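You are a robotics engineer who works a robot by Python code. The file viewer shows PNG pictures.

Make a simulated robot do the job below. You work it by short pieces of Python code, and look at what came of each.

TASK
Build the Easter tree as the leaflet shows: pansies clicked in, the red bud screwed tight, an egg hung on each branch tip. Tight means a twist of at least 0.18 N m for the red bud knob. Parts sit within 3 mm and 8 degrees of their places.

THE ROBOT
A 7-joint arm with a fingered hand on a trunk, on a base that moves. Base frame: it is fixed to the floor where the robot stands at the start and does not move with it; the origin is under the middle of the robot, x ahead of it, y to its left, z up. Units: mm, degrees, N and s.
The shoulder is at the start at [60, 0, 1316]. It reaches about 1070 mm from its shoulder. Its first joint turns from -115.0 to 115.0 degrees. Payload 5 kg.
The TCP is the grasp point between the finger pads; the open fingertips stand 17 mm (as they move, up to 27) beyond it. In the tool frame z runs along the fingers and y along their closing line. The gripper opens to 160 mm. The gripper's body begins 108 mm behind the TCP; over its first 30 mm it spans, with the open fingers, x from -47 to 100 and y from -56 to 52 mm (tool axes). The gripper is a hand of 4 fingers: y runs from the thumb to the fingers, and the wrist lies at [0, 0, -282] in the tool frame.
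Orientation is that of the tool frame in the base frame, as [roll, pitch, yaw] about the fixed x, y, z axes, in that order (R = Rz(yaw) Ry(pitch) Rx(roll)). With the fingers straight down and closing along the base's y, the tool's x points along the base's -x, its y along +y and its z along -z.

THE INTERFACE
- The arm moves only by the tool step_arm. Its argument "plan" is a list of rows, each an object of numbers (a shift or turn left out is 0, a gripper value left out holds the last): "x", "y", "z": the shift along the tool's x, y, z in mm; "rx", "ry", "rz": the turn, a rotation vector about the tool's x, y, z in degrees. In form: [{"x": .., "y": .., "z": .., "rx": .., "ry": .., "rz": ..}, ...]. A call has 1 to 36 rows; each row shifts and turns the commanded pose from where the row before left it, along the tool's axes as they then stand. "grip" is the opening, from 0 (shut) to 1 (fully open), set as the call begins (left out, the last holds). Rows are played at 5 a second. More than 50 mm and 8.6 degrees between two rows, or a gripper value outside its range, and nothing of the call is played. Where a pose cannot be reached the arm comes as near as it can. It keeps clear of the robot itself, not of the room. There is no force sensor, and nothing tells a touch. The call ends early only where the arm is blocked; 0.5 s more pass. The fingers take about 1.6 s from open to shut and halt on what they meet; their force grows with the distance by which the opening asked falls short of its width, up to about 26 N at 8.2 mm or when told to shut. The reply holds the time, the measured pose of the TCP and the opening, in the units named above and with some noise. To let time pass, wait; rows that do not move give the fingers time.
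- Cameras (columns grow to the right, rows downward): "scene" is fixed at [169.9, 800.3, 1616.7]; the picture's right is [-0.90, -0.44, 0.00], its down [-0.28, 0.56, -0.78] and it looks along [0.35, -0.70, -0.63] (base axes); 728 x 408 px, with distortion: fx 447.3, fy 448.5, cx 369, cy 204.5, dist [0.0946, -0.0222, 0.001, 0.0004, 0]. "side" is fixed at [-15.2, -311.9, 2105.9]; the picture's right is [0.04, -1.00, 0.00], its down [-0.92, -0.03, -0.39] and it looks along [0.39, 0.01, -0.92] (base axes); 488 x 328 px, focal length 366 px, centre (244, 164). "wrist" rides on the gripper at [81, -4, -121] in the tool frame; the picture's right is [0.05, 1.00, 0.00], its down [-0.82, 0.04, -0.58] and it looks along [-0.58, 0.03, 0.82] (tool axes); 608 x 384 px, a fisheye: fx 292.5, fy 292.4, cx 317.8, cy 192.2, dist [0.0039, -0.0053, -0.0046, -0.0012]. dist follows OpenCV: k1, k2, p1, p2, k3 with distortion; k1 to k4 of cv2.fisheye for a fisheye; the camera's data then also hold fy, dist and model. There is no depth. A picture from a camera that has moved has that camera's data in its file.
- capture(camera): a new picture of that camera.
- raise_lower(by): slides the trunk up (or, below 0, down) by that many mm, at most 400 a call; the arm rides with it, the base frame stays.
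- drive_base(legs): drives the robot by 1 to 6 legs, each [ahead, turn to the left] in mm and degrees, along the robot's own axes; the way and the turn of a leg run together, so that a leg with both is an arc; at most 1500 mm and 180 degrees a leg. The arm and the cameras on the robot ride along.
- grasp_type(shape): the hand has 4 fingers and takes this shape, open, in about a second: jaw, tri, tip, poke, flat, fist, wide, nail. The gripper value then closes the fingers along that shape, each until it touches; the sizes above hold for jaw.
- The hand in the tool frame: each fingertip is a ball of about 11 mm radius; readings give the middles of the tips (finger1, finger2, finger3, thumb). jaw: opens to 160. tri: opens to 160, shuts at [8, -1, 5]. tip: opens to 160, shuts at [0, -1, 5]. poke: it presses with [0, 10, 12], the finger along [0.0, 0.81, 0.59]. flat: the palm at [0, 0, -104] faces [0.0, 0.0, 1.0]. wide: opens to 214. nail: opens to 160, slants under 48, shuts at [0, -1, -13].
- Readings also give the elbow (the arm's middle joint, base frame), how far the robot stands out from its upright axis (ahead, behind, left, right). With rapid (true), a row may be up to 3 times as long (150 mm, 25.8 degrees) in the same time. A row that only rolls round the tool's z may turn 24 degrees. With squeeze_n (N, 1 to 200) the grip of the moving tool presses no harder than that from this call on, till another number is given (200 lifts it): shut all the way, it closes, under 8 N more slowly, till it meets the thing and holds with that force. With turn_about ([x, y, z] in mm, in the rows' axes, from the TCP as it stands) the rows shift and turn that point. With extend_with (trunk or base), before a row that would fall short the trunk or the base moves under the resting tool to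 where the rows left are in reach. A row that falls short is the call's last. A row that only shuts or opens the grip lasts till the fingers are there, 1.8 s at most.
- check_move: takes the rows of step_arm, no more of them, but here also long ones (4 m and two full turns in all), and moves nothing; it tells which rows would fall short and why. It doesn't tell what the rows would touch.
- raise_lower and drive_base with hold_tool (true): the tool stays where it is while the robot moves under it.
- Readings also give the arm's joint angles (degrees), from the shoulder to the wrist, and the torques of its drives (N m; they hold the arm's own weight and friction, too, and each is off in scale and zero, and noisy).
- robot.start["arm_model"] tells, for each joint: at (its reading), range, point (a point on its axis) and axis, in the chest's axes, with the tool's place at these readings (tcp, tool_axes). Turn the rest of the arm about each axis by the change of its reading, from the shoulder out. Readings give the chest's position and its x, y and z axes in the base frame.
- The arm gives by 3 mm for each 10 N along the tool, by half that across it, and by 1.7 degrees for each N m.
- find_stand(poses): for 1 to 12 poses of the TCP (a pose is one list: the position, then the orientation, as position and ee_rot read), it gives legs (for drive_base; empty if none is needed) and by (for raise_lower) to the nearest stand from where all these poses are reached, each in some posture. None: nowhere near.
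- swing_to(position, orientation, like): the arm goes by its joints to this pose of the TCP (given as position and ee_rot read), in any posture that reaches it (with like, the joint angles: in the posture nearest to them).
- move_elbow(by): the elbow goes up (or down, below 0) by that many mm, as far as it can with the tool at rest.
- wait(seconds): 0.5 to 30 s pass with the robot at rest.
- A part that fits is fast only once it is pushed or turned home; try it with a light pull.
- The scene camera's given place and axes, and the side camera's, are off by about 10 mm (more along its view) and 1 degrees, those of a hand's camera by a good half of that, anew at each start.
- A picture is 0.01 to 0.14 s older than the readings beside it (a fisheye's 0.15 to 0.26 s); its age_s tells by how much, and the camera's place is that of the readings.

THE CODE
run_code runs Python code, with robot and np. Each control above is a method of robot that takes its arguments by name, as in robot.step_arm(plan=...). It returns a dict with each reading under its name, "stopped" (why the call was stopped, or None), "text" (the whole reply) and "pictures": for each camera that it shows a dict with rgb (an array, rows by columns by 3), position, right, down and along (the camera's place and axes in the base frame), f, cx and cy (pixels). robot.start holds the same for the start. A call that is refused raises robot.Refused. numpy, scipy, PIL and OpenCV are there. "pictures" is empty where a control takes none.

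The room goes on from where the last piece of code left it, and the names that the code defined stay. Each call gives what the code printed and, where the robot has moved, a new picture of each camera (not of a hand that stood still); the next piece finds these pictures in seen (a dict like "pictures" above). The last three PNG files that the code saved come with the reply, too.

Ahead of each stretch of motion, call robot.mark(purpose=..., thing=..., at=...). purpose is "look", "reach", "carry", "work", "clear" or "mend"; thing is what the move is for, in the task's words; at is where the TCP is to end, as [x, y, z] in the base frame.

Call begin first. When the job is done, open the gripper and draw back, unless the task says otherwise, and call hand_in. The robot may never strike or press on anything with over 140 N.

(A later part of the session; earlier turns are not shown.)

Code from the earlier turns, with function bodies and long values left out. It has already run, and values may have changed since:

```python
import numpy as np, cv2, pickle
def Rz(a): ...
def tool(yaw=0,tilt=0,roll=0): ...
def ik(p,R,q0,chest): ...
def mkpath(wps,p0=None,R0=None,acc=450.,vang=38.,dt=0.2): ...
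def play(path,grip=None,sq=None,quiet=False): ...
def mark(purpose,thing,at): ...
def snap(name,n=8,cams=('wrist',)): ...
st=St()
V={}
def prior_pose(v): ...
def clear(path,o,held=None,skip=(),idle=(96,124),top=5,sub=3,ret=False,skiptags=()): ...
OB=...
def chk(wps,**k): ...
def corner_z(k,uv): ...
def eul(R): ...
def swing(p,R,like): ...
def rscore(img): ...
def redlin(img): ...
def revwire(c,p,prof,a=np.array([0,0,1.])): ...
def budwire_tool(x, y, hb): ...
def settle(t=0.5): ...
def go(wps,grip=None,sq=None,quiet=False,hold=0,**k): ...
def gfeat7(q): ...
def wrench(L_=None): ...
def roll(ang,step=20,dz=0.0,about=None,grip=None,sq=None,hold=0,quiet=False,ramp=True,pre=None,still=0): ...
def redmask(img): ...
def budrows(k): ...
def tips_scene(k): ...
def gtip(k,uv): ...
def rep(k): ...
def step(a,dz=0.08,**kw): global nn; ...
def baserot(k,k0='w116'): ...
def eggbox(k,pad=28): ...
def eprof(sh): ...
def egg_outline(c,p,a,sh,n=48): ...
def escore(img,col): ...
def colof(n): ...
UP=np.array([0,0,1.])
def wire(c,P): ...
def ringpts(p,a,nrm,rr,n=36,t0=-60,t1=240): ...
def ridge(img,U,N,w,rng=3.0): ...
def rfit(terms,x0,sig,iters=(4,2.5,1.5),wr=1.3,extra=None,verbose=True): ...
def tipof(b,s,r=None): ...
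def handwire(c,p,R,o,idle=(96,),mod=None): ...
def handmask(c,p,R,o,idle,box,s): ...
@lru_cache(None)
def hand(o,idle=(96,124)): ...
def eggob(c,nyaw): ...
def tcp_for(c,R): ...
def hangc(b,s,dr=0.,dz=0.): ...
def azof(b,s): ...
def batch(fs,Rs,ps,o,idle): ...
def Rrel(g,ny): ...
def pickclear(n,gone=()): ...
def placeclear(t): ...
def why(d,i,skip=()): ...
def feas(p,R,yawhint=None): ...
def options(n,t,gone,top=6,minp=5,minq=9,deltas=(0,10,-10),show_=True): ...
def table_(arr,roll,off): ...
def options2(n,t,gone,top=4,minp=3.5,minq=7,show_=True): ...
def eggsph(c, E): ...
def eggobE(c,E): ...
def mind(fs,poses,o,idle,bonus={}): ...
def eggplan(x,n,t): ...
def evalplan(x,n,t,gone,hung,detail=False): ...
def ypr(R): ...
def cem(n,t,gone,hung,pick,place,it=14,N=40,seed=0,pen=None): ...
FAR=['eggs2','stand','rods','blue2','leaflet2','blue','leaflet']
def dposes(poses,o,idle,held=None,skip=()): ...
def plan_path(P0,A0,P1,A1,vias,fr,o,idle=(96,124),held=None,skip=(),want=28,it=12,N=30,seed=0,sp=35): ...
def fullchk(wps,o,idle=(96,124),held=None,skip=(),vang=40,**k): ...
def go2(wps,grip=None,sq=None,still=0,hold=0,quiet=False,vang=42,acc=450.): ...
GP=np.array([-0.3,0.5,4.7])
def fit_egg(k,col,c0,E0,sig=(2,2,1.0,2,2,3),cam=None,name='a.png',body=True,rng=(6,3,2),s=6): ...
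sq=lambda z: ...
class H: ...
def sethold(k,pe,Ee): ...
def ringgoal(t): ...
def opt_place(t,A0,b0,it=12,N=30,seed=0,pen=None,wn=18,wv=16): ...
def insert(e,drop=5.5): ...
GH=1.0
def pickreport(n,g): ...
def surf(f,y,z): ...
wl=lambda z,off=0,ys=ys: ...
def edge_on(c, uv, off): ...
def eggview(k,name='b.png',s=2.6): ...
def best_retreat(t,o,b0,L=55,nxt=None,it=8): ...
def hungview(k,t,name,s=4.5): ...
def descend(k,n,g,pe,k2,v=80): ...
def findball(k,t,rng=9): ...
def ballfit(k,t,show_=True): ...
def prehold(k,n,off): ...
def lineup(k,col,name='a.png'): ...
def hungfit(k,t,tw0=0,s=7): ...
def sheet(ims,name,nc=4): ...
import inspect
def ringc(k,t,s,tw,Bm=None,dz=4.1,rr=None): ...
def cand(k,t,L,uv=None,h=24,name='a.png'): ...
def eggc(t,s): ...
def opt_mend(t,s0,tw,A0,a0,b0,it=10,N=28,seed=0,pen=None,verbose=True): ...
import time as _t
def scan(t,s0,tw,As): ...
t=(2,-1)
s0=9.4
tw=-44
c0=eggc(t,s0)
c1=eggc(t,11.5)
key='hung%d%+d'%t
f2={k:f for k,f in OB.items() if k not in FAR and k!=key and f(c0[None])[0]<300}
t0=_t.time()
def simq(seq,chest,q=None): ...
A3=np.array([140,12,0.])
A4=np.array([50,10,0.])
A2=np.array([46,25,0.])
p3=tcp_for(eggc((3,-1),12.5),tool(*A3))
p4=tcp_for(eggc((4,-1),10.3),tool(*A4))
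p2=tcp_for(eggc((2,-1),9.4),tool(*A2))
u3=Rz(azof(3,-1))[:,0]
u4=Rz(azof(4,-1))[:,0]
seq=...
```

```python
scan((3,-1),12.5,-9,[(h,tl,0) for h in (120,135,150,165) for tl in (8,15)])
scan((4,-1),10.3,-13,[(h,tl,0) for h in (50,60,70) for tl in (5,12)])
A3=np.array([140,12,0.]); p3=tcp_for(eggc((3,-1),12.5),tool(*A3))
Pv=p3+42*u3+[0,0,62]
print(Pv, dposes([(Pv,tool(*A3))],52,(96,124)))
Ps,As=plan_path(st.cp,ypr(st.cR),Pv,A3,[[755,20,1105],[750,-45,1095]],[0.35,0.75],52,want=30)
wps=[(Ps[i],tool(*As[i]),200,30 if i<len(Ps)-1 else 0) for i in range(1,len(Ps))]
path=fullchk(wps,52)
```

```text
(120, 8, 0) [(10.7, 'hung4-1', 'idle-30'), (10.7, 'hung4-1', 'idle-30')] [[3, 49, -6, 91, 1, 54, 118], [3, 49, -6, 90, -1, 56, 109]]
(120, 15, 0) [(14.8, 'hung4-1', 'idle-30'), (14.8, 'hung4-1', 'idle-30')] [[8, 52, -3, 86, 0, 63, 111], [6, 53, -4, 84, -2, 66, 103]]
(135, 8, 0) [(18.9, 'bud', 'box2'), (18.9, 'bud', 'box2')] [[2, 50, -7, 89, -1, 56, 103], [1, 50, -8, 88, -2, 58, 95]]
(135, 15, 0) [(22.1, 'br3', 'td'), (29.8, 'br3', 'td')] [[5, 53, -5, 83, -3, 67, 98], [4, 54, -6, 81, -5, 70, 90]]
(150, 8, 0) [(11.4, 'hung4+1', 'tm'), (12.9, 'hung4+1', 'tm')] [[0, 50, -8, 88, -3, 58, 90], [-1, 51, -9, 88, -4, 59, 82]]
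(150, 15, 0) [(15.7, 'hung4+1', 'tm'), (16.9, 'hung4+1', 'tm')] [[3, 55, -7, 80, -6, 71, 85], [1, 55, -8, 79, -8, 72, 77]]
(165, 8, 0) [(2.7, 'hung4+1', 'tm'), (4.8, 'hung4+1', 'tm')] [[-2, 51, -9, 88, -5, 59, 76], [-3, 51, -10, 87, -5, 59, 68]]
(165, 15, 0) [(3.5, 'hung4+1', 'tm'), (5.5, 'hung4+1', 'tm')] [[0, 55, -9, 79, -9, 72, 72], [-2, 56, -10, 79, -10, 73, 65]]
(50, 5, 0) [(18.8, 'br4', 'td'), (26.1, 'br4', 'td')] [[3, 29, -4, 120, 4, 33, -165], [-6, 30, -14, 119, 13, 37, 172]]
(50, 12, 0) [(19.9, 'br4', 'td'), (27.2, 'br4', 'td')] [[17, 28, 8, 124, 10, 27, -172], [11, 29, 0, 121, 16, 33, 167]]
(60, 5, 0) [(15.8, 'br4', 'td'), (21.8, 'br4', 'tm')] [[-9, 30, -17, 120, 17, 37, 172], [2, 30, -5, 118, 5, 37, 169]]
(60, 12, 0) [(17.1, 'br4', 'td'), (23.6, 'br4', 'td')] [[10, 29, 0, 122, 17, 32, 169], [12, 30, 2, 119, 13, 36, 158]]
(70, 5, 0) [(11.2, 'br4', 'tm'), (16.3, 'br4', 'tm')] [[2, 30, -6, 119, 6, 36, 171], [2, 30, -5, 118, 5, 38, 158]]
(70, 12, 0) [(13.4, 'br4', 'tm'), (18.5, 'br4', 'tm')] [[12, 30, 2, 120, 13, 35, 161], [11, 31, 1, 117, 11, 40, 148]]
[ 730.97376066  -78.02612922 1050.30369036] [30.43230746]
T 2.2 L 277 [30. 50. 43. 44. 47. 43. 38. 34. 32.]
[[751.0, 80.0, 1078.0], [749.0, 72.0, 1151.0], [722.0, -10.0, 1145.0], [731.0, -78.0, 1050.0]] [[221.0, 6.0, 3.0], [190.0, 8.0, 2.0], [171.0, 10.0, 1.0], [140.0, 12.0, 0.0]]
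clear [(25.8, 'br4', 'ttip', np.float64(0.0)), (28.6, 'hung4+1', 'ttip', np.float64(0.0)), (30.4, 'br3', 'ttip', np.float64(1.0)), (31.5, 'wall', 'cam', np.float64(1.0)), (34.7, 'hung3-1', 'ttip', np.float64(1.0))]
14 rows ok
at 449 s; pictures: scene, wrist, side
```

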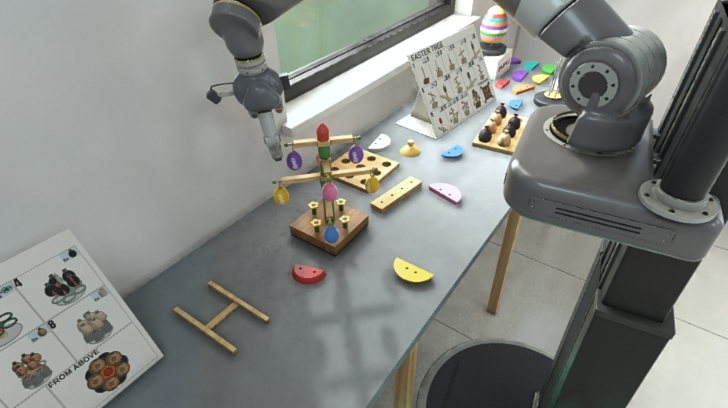

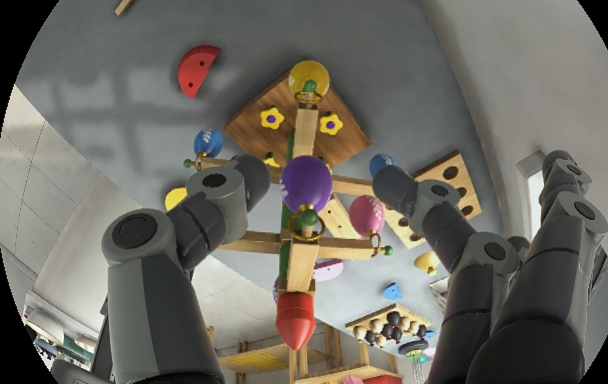

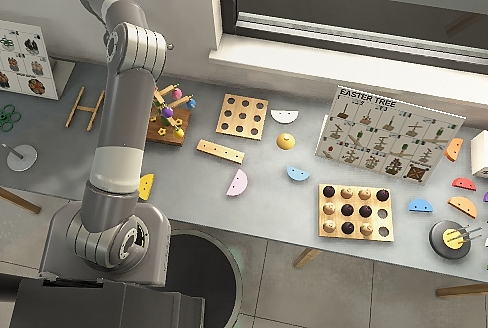

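```python
Ps[1]=[750,60,1140]; Ps[2]=[726,-12,1135]
wps=[(Ps[i],tool(*As[i]),200,35 if i<len(Ps)-1 else 0) for i in range(1,len(Ps))]
path=mkpath(wps,vang=42); clear(path,52,top=4,sub=2)
dmin=dposes(path,52,(96,124)).min(); print(dmin)
if dmin>24:
    mark('mend','eggs hanging twisted',Pv)
    go2(wps,hold=2)
    snap('e42')
    ims=[]
    for t,tw in [((3,-1),-8),((1,-1),5),((4,1),0),((4,-1),-10)]:
        try: ims.append(hungfit('e42',t,tw))
        except Exception as e: print(t,e)
    sheet(ims,'a.png',4)
```

```text
clear [(25.4, 'br4', 'ttip', np.float64(0.12)), (28.6, 'hung4+1', 'ttip', np.float64(0.0)), (30.4, 'br3', 'ttip', np.float64(1.0)), (31.3, 'wall', 'cam', np.float64(0.88))]
25.449673482384576
t 452.4 stopped None pos [731.6, -77.7, 1050.6] cmd [ 731.   -78.  1050.3] dp [0.6 0.3 0.3] drot [-0.01  0.14 -0.08]
  open 52.7 tip tips [[30.5, 123.8, -15.1], [-0.1, 35.8, 5.8], [-30.5, 125.3, -15.1], [-0.5, -37.7, 3.6]]
  q [34.9, 57.6, 41.3, 77.4, -52.3, 79.9, 116.1] tau [1.48, -43.95, 10.78, -7.02, 0.06, 0.55, 0.03] elbow [426.8, -174.7, 1498.2] chest [69.6, 0.5, 1314.5]
e42 (3, -1) s 13.5 twist -14 tilt 3 -1 43
e42 (1, -1) s 11.8 twist 6 tilt 2 1 48
e42 (4, 1) s 11.2 twist -11 tilt 0 2 12
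e42 (4, -1) s 12.0 twist -12 tilt -1 0 39
at 452 s; pictures: scene, wrist, side, a.png
```

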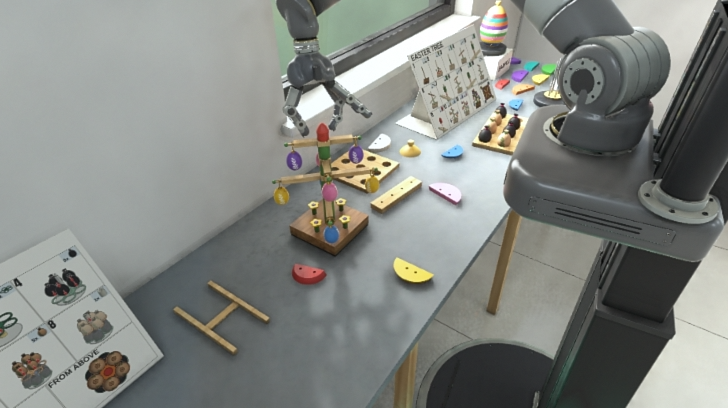

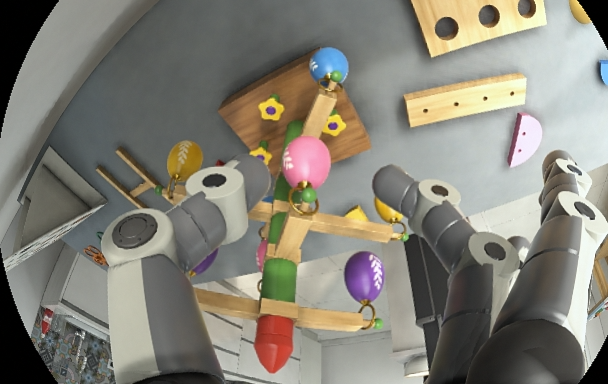

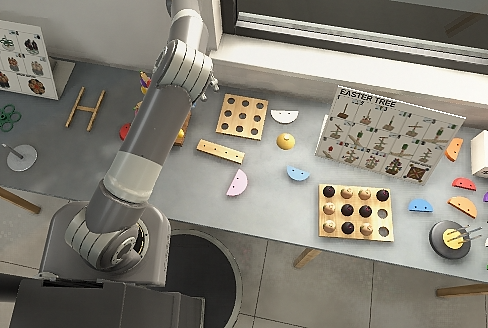

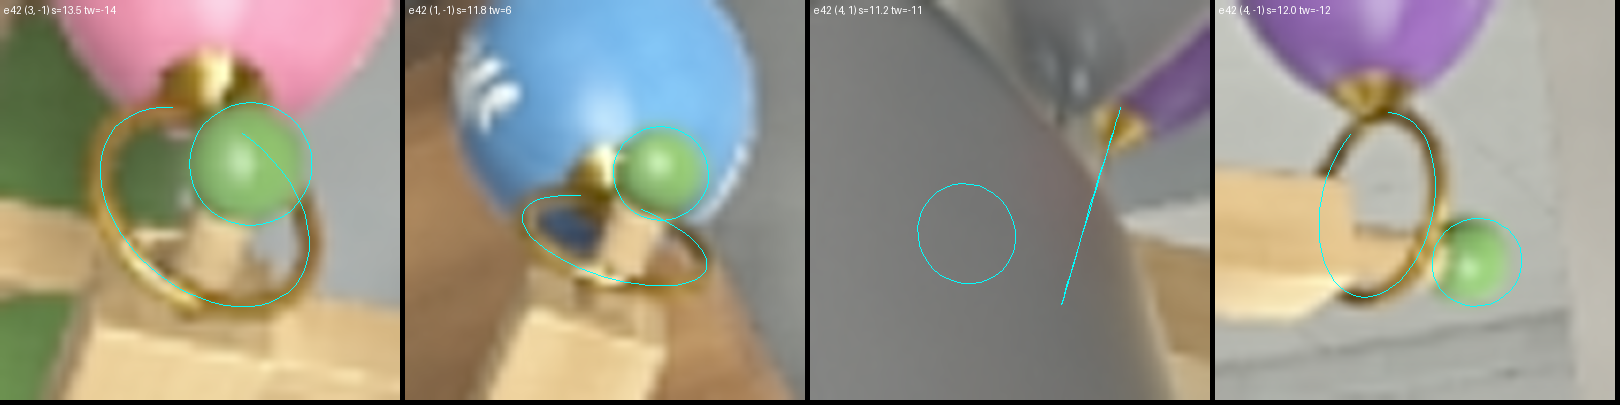

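```python
t=(3,-1); az=azof(*t)
pe,Ee=fit_egg('e42','pink',eggc(t,13.0),Rz(az-11),sig=(2,2,1.0,2,2,5))
print(pe.round(1),(pe-eggc(t,13.0)).round(1),Ee.round(2), 'twist',(np.degrees(np.arctan2(Ee[1,0],Ee[0,0]))-az+180)%360-180)
Bm,_=ballfit('e42',t); u=Rz(az)[:,0]; print('egg from ball',(Rz(-az)@(pe-Bm)).round(1))
pa,Ra=prior_pose(V['e42']); print(pa-st.cp, pa-st.p)
A=np.array([135,13,0.]); R0=tool(*A); p0=tcp_for(pe,R0)
a=st.cp-p0; a/=np.linalg.norm(a)
OB['hung3-1']=eggob(pe,az-11)
wps=[(p0+14*a,R0,110,8),(p0,R0,50,0)]
fullchk(wps,52)
```

```text
egg fit d [-0.5 -0.1  0.5 -0.8 -0.4 -2.6] pts 45 43
[703.9 -43.5 983.3] [-0.5 -0.1  0.5] [[ 0.39  0.92 -0.01]
 [-0.92  0.39  0.01]
 [ 0.02  0.    1.  ]] twist -13.624045878590096
ball at [309.2 194.9] fill 0.67
ball: px off [1. 3.] shift [-1.8  0.6  0.9]
egg from ball [-11.6   0.6 -42.9]
[ 0.25412693 -0.29497015  0.25115327] [-0.37211241 -0.62109937 -0.04515637]
clear [(7.3, 'hung3-1', 'ftip', np.float64(1.0)), (21.1, 'br3', 'ttip', np.float64(0.4)), (30.4, 'bud', 'box2', np.float64(1.0)), (31.5, 'wall', 'cam', np.float64(0.0)), (36.7, 'hung4-1', 'idle-30', np.float64(1.0))]
5 rows ok
at 452 s; pictures: scene, wrist, side, a.png
```

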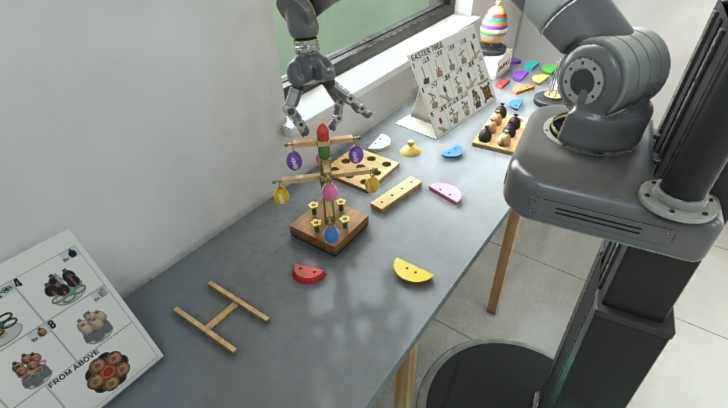

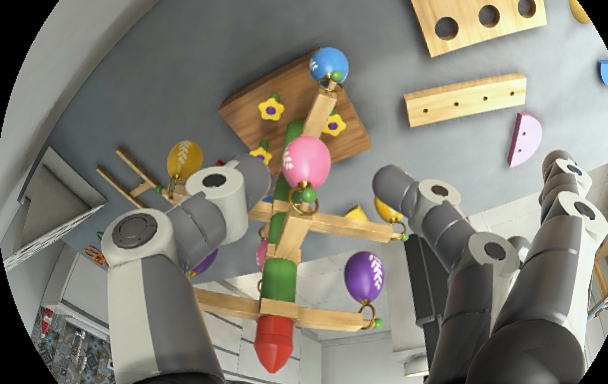

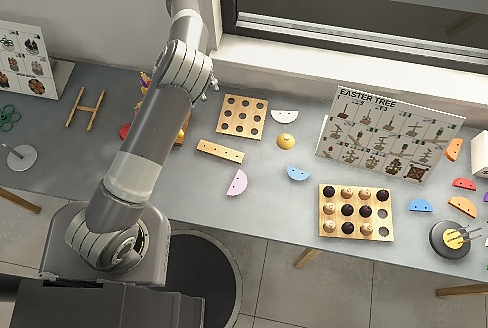

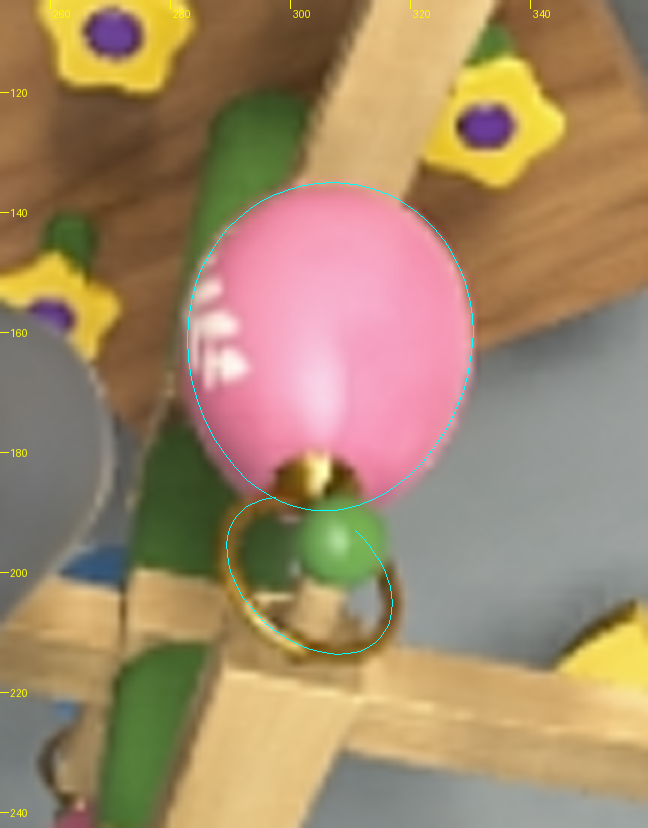

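```python
mark('mend','pink egg hanging twisted',p0)
go2(wps,hold=2)
snap('e43')
pe2,Ee2=fit_egg('e43','pink',pe,Ee,sig=(1.5,1.5,1.0,2,2,5))
pa,Ra=prior_pose(V['e43']); print('egg in tool',(Ra.T@(pe2-pa)).round(1),'want',(GP-Ra.T@[0,0,GH]).round(1))
print('twist',(np.degrees(np.arctan2(Ee2[1,0],Ee2[0,0]))-az+180)%360-180)
```

```text
t 453.9 stopped None pos [707.0, -44.8, 989.0] cmd [705.2 -44.1 988.8] dp [ 1.8 -0.7  0.2] drot [ 0.    0.14 -0.08]
  open 52.7 tip tips [[30.5, 123.8, -15.1], [-0.1, 35.8, 5.8], [-30.5, 125.3, -15.1], [-0.5, -37.7, 3.6]]
  q [34.7, 60.2, 40.7, 84.6, -50.6, 69.0, 128.5] tau [1.53, -43.52, 12.0, -5.95, 0.15, 0.55, 0.1] elbow [432.6, -174.6, 1478.7] chest [70.0, 0.3, 1313.1]
egg fit d [-0.1 -1.4 -0.1  0.4  0.   0.6] pts 37 44
egg in tool [-0.2  1.2  6.3] want [-0.1  0.5  5.7]
twist -13.021812009124119
at 454 s; pictures: scene, wrist, side, a.png
```

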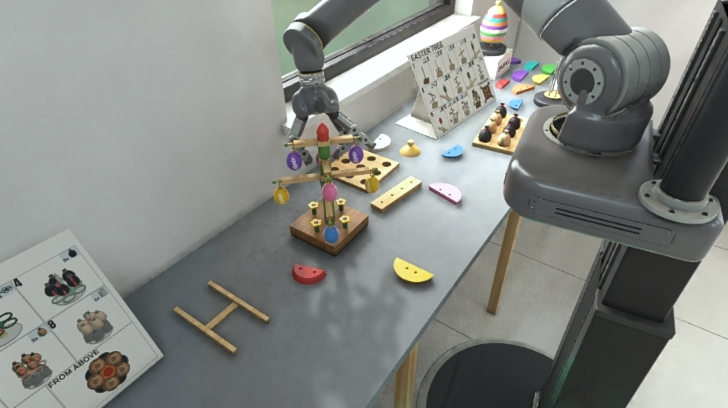

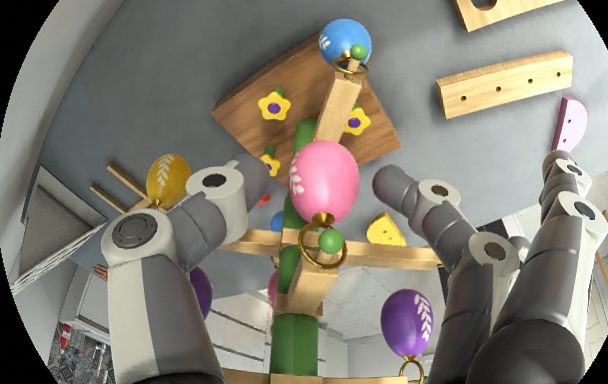

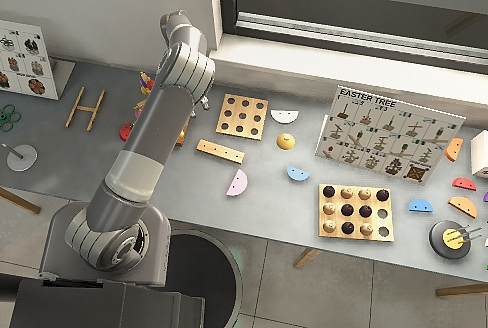

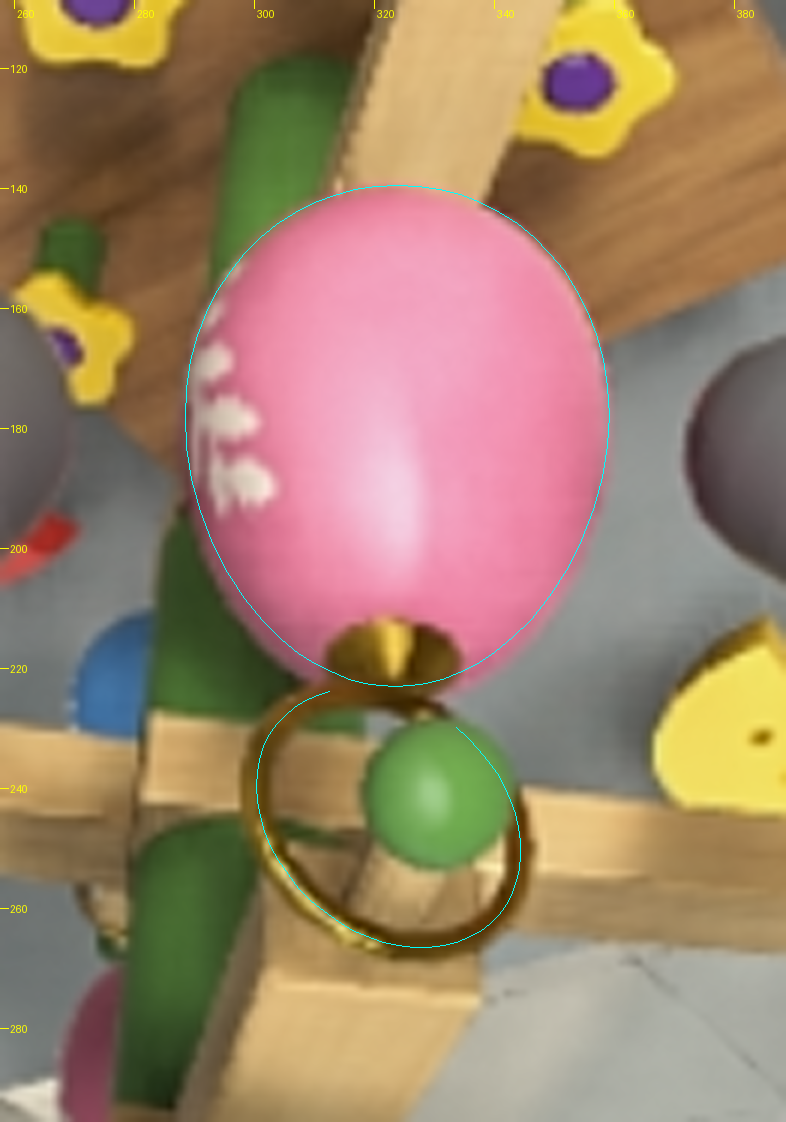

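```python
go2([(st.cp,None,50,0)],grip=0,sq=8,still=3) if False else None
r=robot.step_arm(plan=[{'x':0}]*1,grip=0,squeeze_n=8) if False else None
try:
    play([(st.cp,st.cR)]*5,0,8)
except Exception as e: print('ERR',e)
snap('e44')
pe3,Ee3=fit_egg('e44','pink',pe2,Ee2,sig=(1.5,1.5,1.0,3,3,6))
pa,Ra=prior_pose(V['e44']); print('egg in tool',(Ra.T@(pe3-pa)).round(1))
print('twist',(np.degrees(np.arctan2(Ee3[1,0],Ee3[0,0]))-az+180)%360-180, 'axis',Ee3[:,2].round(3))
im=hungfit('e44',t,-12); im2=hungfit('e43',t,-12); im3=hungfit('e44',(1,-1),6); sheet([im,im2,im3],'b.png',3)
```

```text
t 456.4 stopped None pos [705.7, -43.1, 989.3] cmd [705.2 -44.1 988.8] dp [0.5 1.  0.5] drot [ 0.07  0.07 -0.1 ]
  open 34.0 tip tips [[30.1, 98.2, 2.3], [-0.4, 24.8, 5.7], [-30.6, 104.2, 1.7], [-0.5, -29.3, 4.2]]
  q [34.7, 60.1, 40.7, 84.8, -50.6, 68.9, 128.6] tau [1.77, -43.58, 12.1, -5.74, 0.22, 0.45, 0.15] elbow [432.6, -174.6, 1478.7] chest [70.2, 0.5, 1313.2]
egg fit d [ 0.8  2.1  0.5 -0.5  0.3 -0.7] pts 37 43
egg in tool [-0.1 -0.1  6. ]
twist -13.674512156965932 axis [-0.     0.016  1.   ]
e44 (3, -1) s 13.8 twist -14 tilt 9 1 43
e43 (3, -1) s 13.3 twist -12 tilt 2 -0 46
e44 (1, -1) s 12.5 twist 6 tilt 0 -0 46
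at 456 s; pictures: scene, wrist, side, a.png, b.png
```

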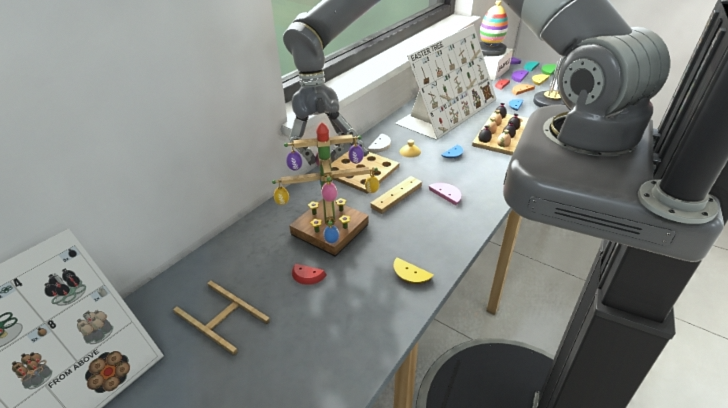

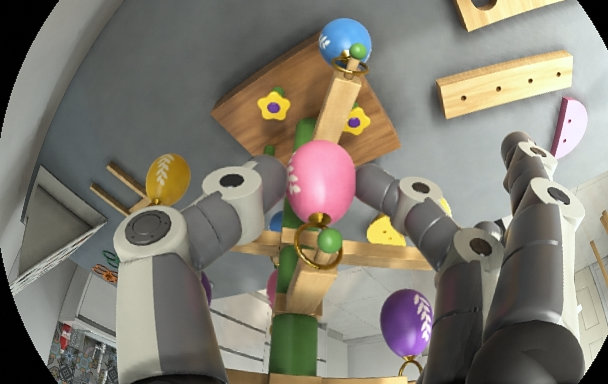

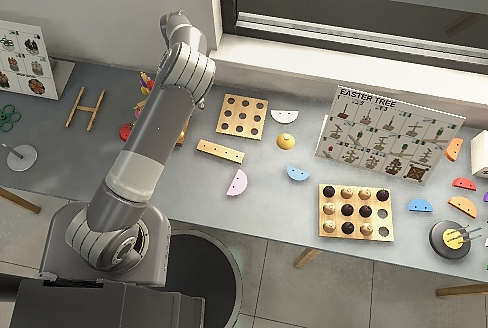

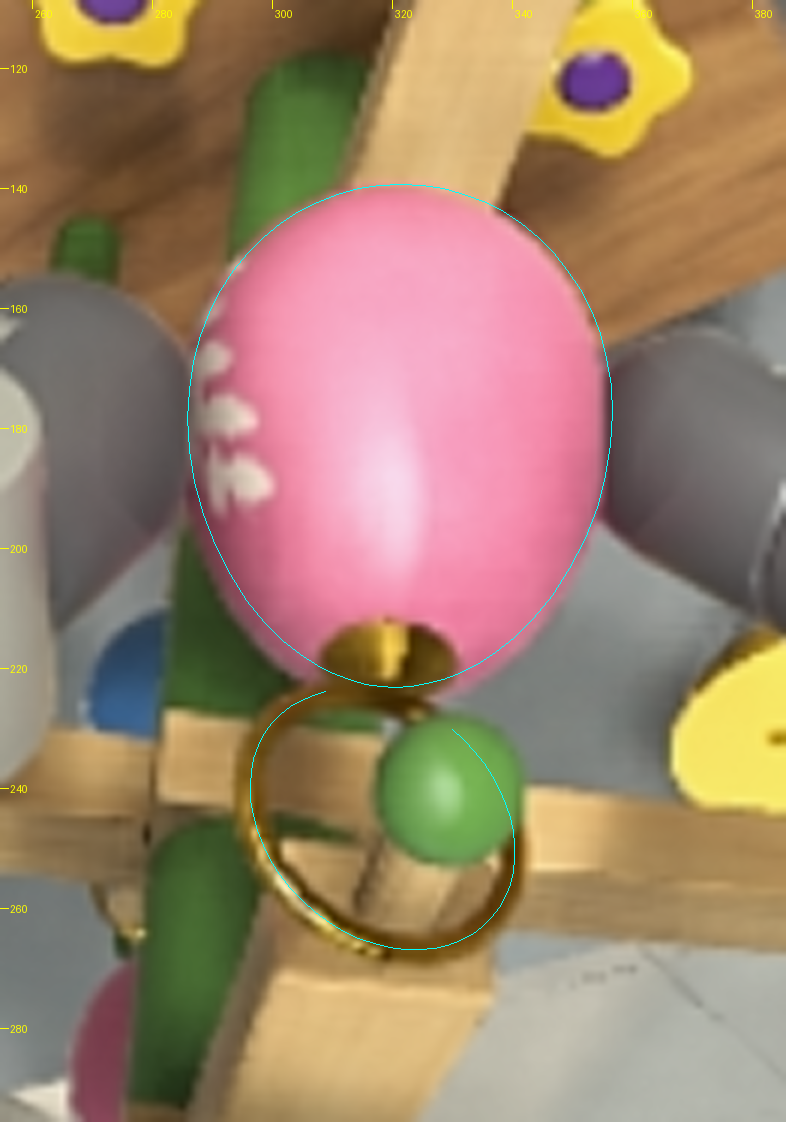

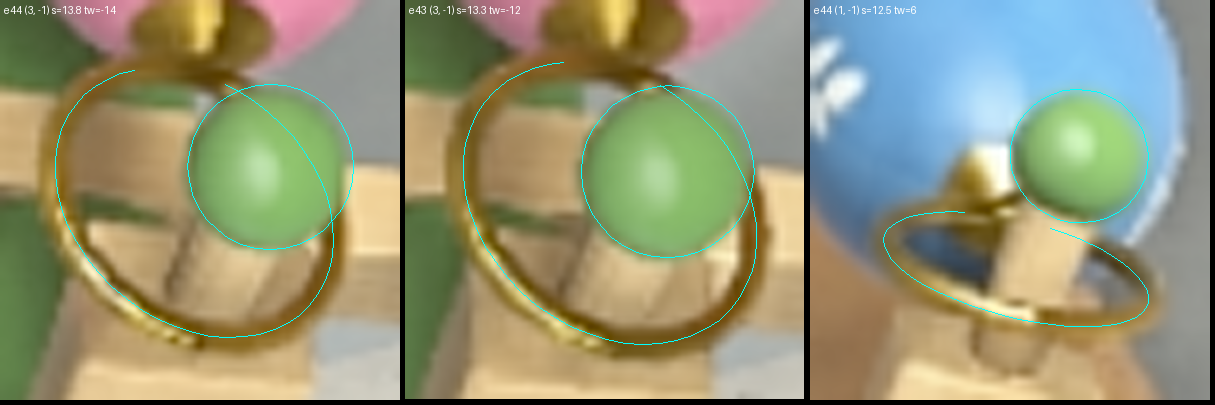

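```python
def turn_egg(t,ang,dout,dside,dz=0.,lift=2.,vang=30):
    u=Rz(azof(*t))[:,0]; v=np.cross(UP,u); g=st.cp+st.cR@GP; R0=st.cR.copy(); d=dout*u+dside*v+dz*UP
    n=max(3,int(np.ceil(abs(ang)/6.))); path=[(st.cp.copy(),R0)]
    fs=np.r_[0.0,(np.arange(n)+1)/n,1.0]; zs=np.r_[lift,np.full(n,lift),0.]
    for f,z in zip(fs,zs):
        R=Rz(ang*f)@R0; path.append((g+f*d+z*UP-R@GP,R))
    path+= [path[-1]]*2
    return path
u=Rz(az)[:,0]; v=np.cross(UP,u); print('tool y along v',st.cR[:,1]@v)
path=turn_egg(t,12,1.8,-1.2)
print(dposes(path,34,(96,),skip=('hung3-1',)).round(0))
play(path,None,None)
snap('e45')
pe4,Ee4=fit_egg('e45','pink',pe3+1.8*u-1.2*v,Rz(12)@Ee3,sig=(1.5,1.5,1.0,3,3,6))
print('twist',(np.degrees(np.arctan2(Ee4[1,0],Ee4[0,0]))-az+180)%360-180, 'axis',Ee4[:,2].round(3))
for k,p_ in (('e43',pe2),('e44',pe3),('e45',pe4)):
    Bm,_=ballfit(k,t); print(k,'egg from ball',(Rz(-az)@(p_-Bm)).round(1))
im=hungfit('e45',t,0); sheet([im],'b.png',1)
```

```text
tool y along v -0.9887563810470059
[23. 22. 21. 21. 20. 21. 21. 21.]
t 458.1 stopped None pos [705.6, -46.4, 989.6] cmd [705.4 -46.  988.8] dp [ 0.2 -0.4  0.8] drot [ 0.16 -0.11 -0.24]
  open 34.0 tip tips [[29.3, 95.5, 4.3], [-0.4, 24.8, 5.7], [-29.7, 95.1, 3.9], [-0.5, -29.3, 4.2]]
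  q [33.3, 60.8, 40.5, 83.0, -53.1, 72.2, 117.1] tau [1.17, -42.86, 11.48, -6.44, 0.13, 0.41, 0.12] elbow [435.9, -168.3, 1477.8] chest [70.1, 0.6, 1313.2]
egg fit d [-0.  -0.7 -0.1  0.4 -0.5  2.7] pts 34 44
twist 1.0446712316044113 axis [-0.013  0.008  1.   ]
ball at [331.1 240.4] fill 0.88
ball: px off [4.5 2.5] shift [-1.8 -0.8  0.6]
e43 egg from ball [-11.7   0.5 -42.8]
ball at [330.1 239.8] fill 0.88
ball: px off [1.5 4. ] shift [-1.4  0.4  0.9]
e44 egg from ball [-12.2   1.4 -42.6]
ball at [329.2 242.1] fill 0.90
ball: px off [1.5 2.5] shift [-1.  -0.1  0.6]
e45 egg from ball [-10.5  -0.2 -42.4]
e45 (3, -1) s 12.8 twist 3 tilt -5 -2 44
at 458 s; pictures: scene, wrist, side, a.png, b.png
```

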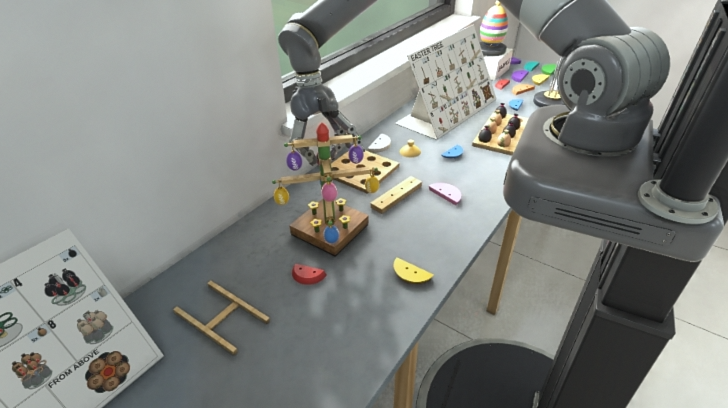

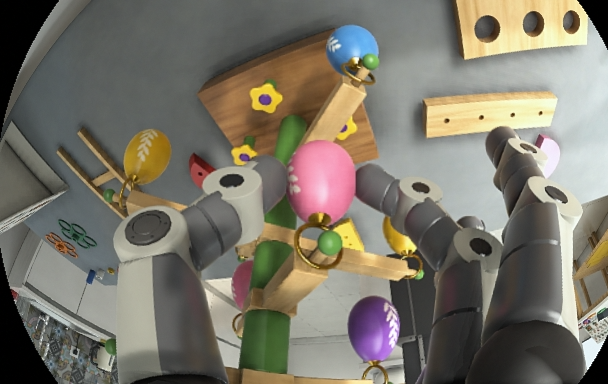

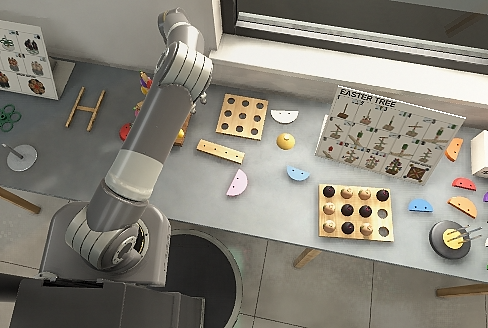

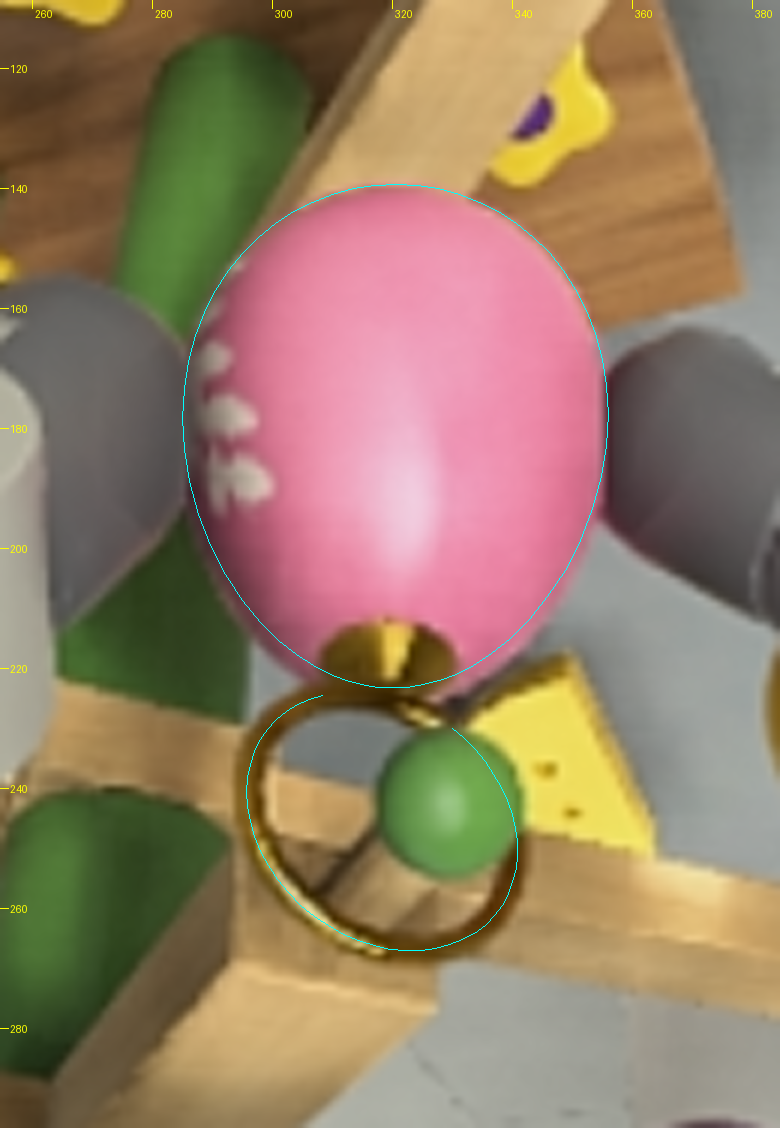

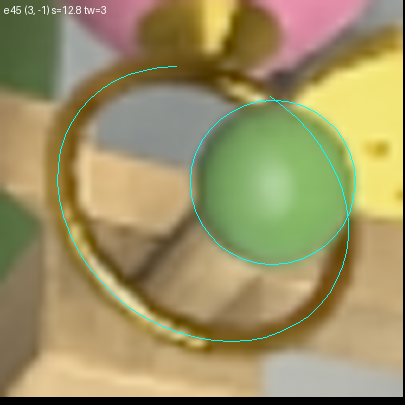

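```python
mark('clear','pink egg',st.cp)
play([(st.cp,st.cR)]*4,52/160,None)
snap('e46')
pe5,Ee5=fit_egg('e46','pink',pe4,Ee4,sig=(1.5,1.5,1.0,3,3,6))
print('twist',(np.degrees(np.arctan2(Ee5[1,0],Ee5[0,0]))-az+180)%360-180, 'axis',Ee5[:,2].round(3))
Bm,_=ballfit('e46',t); print('egg from ball',(Rz(-az)@(pe5-Bm)).round(1))
im=hungfit('e46',t,0); sheet([im],'b.png',1)
OB['hung3-1']=eggob(pe5,az)
```

```text
t 460.0 stopped None pos [705.6, -46.5, 989.5] cmd [705.4 -46.  988.8] dp [ 0.2 -0.5  0.7] drot [ 0.16 -0.11 -0.24]
  open 52.0 tip tips [[30.3, 124.0, -15.4], [0.3, 35.9, 6.2], [-30.6, 121.4, -11.0], [0.2, -37.6, 4.3]]
  q [33.3, 60.8, 40.5, 83.0, -53.1, 72.2, 117.1] tau [1.72, -43.57, 11.62, -6.2, 0.17, 0.49, 0.06] elbow [435.9, -168.3, 1477.8] chest [70.1, 0.6, 1313.2]
egg fit d [ 1.7  0.2 -0.3  0.8 -1.5  0.4] pts 40 45
twist 1.4572357860082548 axis [-0.04  -0.005  0.999]
ball at [329.5 242.7] fill 0.91
ball: px off [2. 3.] shift [-1.3 -0.2  0.7]
egg from ball [ -9.7   1.5 -42.9]
e46 (3, -1) s 12.1 twist 3 tilt -2 -3 46
at 460 s; pictures: scene, wrist, side, a.png, b.png
```

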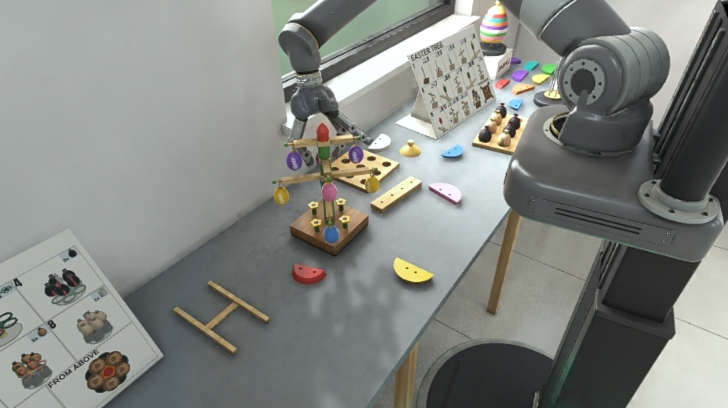

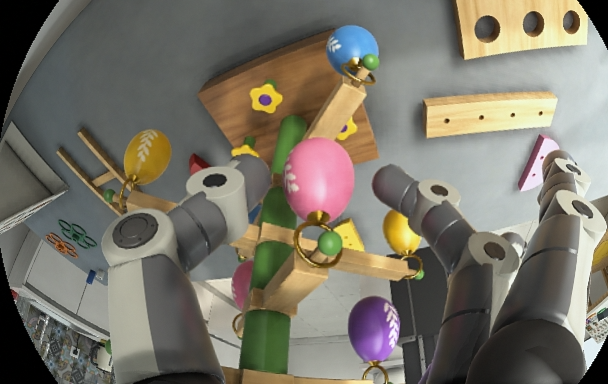

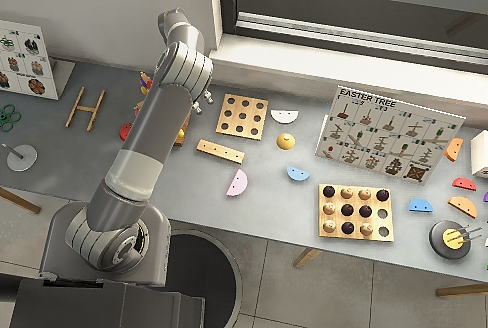

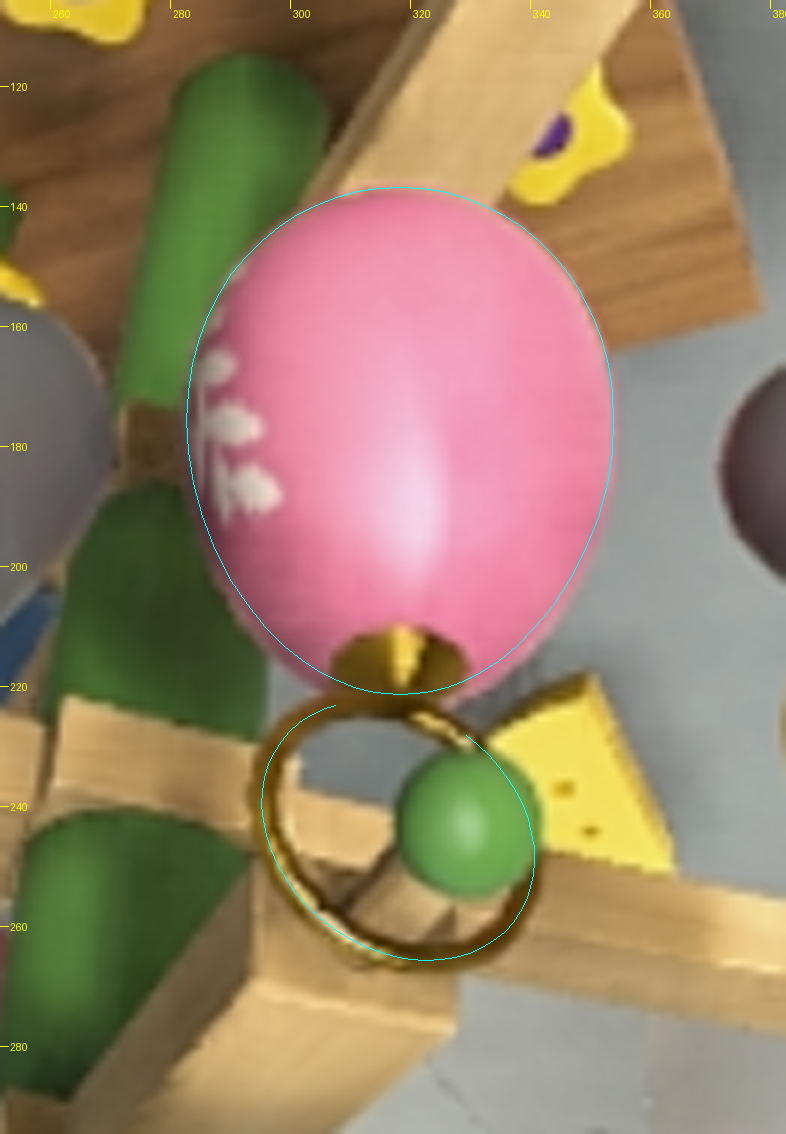

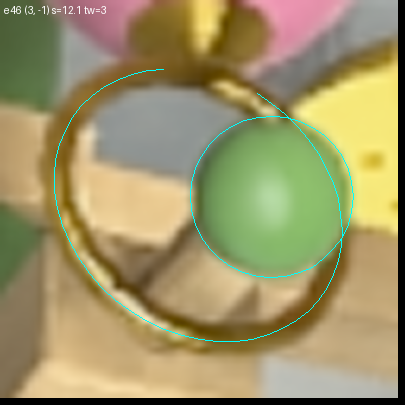

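```python
b=best_retreat((3,-1),52,np.array([0.45,-0.6,0.65]),nxt=np.array([-0.3,-1,0.5]))
A4=np.array([56,11,0.]); R4=tool(*A4); p4=tcp_for(eggc((4,-1),11.0),R4)
Pv4=p4+38*u4+[0,0,38]
print(Pv4,dposes([(Pv4,R4)],52,(96,124)))
P1=st.cp+55*b; A1=ypr(st.cR)
Ps,As=plan_path(P1,A1,Pv4,A4,[[680,-135,1055],[590,-125,1070]],[0.35,0.75],52,want=30)
wps=[(P1,st.cR,130,15)]+[(Ps[i],tool(*As[i]),200,35 if i<len(Ps)-1 else 0) for i in range(1,len(Ps))]
path=fullchk(wps,52)
print(dposes(path,52,(96,124)).round(0))
```

```text
retreat [ 0.52 -0.31  0.8 ] [ 9.  11.7 16.7 20.5 28.2] [(21.5, 'br3', 'ftip'), (24.7, 'wall', 'cam'), (27.6, 'hung4+1', 'tm')]
[ 569.00709862  -51.67428973 1074.32517521] [21.66987855]
T 2.3 L 231 [29. 38. 42. 41. 42. 41. 38. 28.]
[[734.0, -63.0, 1033.0], [716.0, -86.0, 1081.0], [592.0, -88.0, 1097.0], [569.0, -52.0, 1074.0]] [[147.0, 13.0, -0.0], [120.0, 12.0, -0.0], [82.0, 12.0, -0.0], [56.0, 11.0, 0.0]]
clear [(7.0, 'hung3-1', 'ttip', np.float64(0.0)), (21.2, 'br3', 'ftip', np.float64(0.15)), (21.7, 'br4', 'ttip', np.float64(1.0)), (22.5, 'hung4-1', 'ttip', np.float64(1.0)), (27.0, 'wall', 'cam', np.float64(0.18))]
17 rows ok
[ 7.  9. 18. 24. 29. 33. 40. 43. 41. 42. 42. 39. 42. 38. 34. 28. 23. 22.]
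at 460 s; pictures: scene, wrist, side
```

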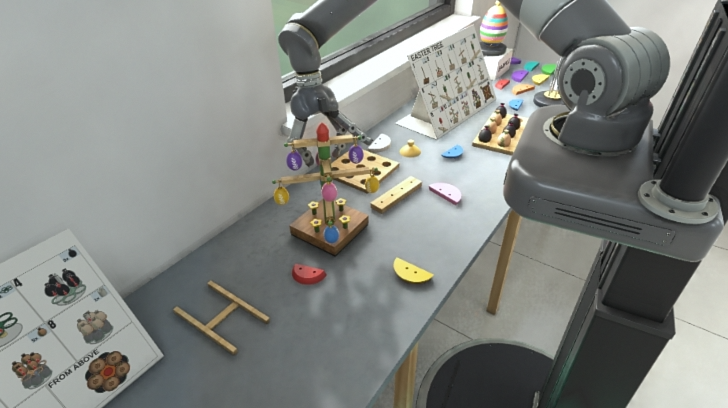

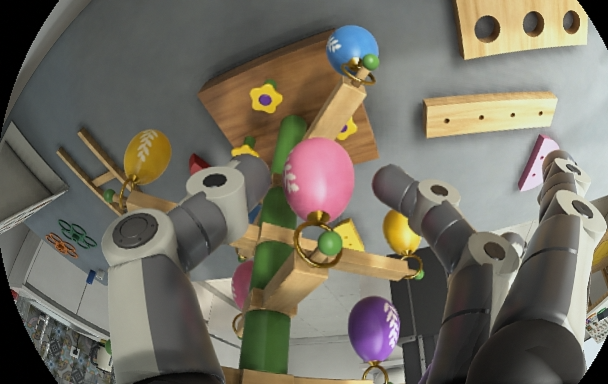

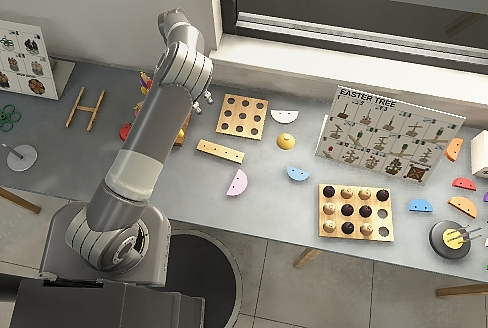

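```python
Pv4=p4+46*u4+[0,0,42]
Ps=np.array([P1,[712,-105,1085],[590,-112,1100],Pv4]); 
wps=[(P1,st.cR,130,15)]+[(Ps[i],tool(*As[i]),190,35 if i<len(Ps)-1 else 0) for i in range(1,len(Ps))]
path=mkpath(wps,vang=42); dd=dposes(path,52,(96,124)); print(dd.round(0)); ck=chk(wps,vang=42); print(ck)
if ck=='ok' and dd[3:].min()>22:
    mark('mend','purple egg hanging twisted',Pv4)
    go2(wps,hold=2)
    snap('e47')
    t=(4,-1); az=azof(*t)
    pe,Ee=fit_egg('e47','purp',eggc(t,11.0),Rz(az-12),sig=(2,2,1.0,2,2,5))
    print('twist',(np.degrees(np.arctan2(Ee[1,0],Ee[0,0]))-az+180)%360-180)
    ims=[]
    for t_,tw in [((4,-1),-12),((2,-1),-44),((3,-1),0),((1,-1),5),((3,1),0),((1,1),0)]:
        try: ims.append(hungfit('e47',t_,tw))
        except Exception as e: print(t_,e)
    sheet(ims,'b.png',3)
```

```text
[ 7.  9. 18. 25. 27. 33. 44. 51. 53. 60. 64. 62. 62. 55. 45. 36. 28. 25.]
ok
t 464.1 stopped None pos [564.5, -55.8, 1080.2] cmd [ 562.5  -56.3 1078.3] dp [2.  0.5 1.9] drot [ 0.08 -0.06  0.  ]
  open 52.5 tip tips [[30.3, 124.0, -15.4], [0.3, 35.9, 6.2], [-29.6, 123.8, -14.7], [0.2, -37.6, 4.3]]
  q [13.3, 20.1, -1.0, 127.0, 12.3, 35.7, 172.5] tau [2.08, -27.53, 2.77, -6.18, 0.15, 0.18, 0.14] elbow [294.6, -37.2, 1666.1] chest [70.0, 0.6, 1314.9]
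egg fit d [ 0.3 -1.2  0.7 -2.3 -1.  -3.3] pts 50 45
twist -15.32765804883627
e47 (4, -1) s 10.4 twist -15 tilt -5 1 45
e47 (2, -1) s 11.7 twist -58 tilt 1 6 39
e47 (3, -1) s 6.6 twist -8 tilt -0 1 7
e47 (1, -1) s 17.5 twist -9 tilt -1 -4 38
e47 (3, 1) s 12.8 twist 4 tilt 3 -2 43
e47 (1, 1) s 11.4 twist 46 tilt -0 7 33
at 464 s; pictures: scene, wrist, side, a.png, b.png
```

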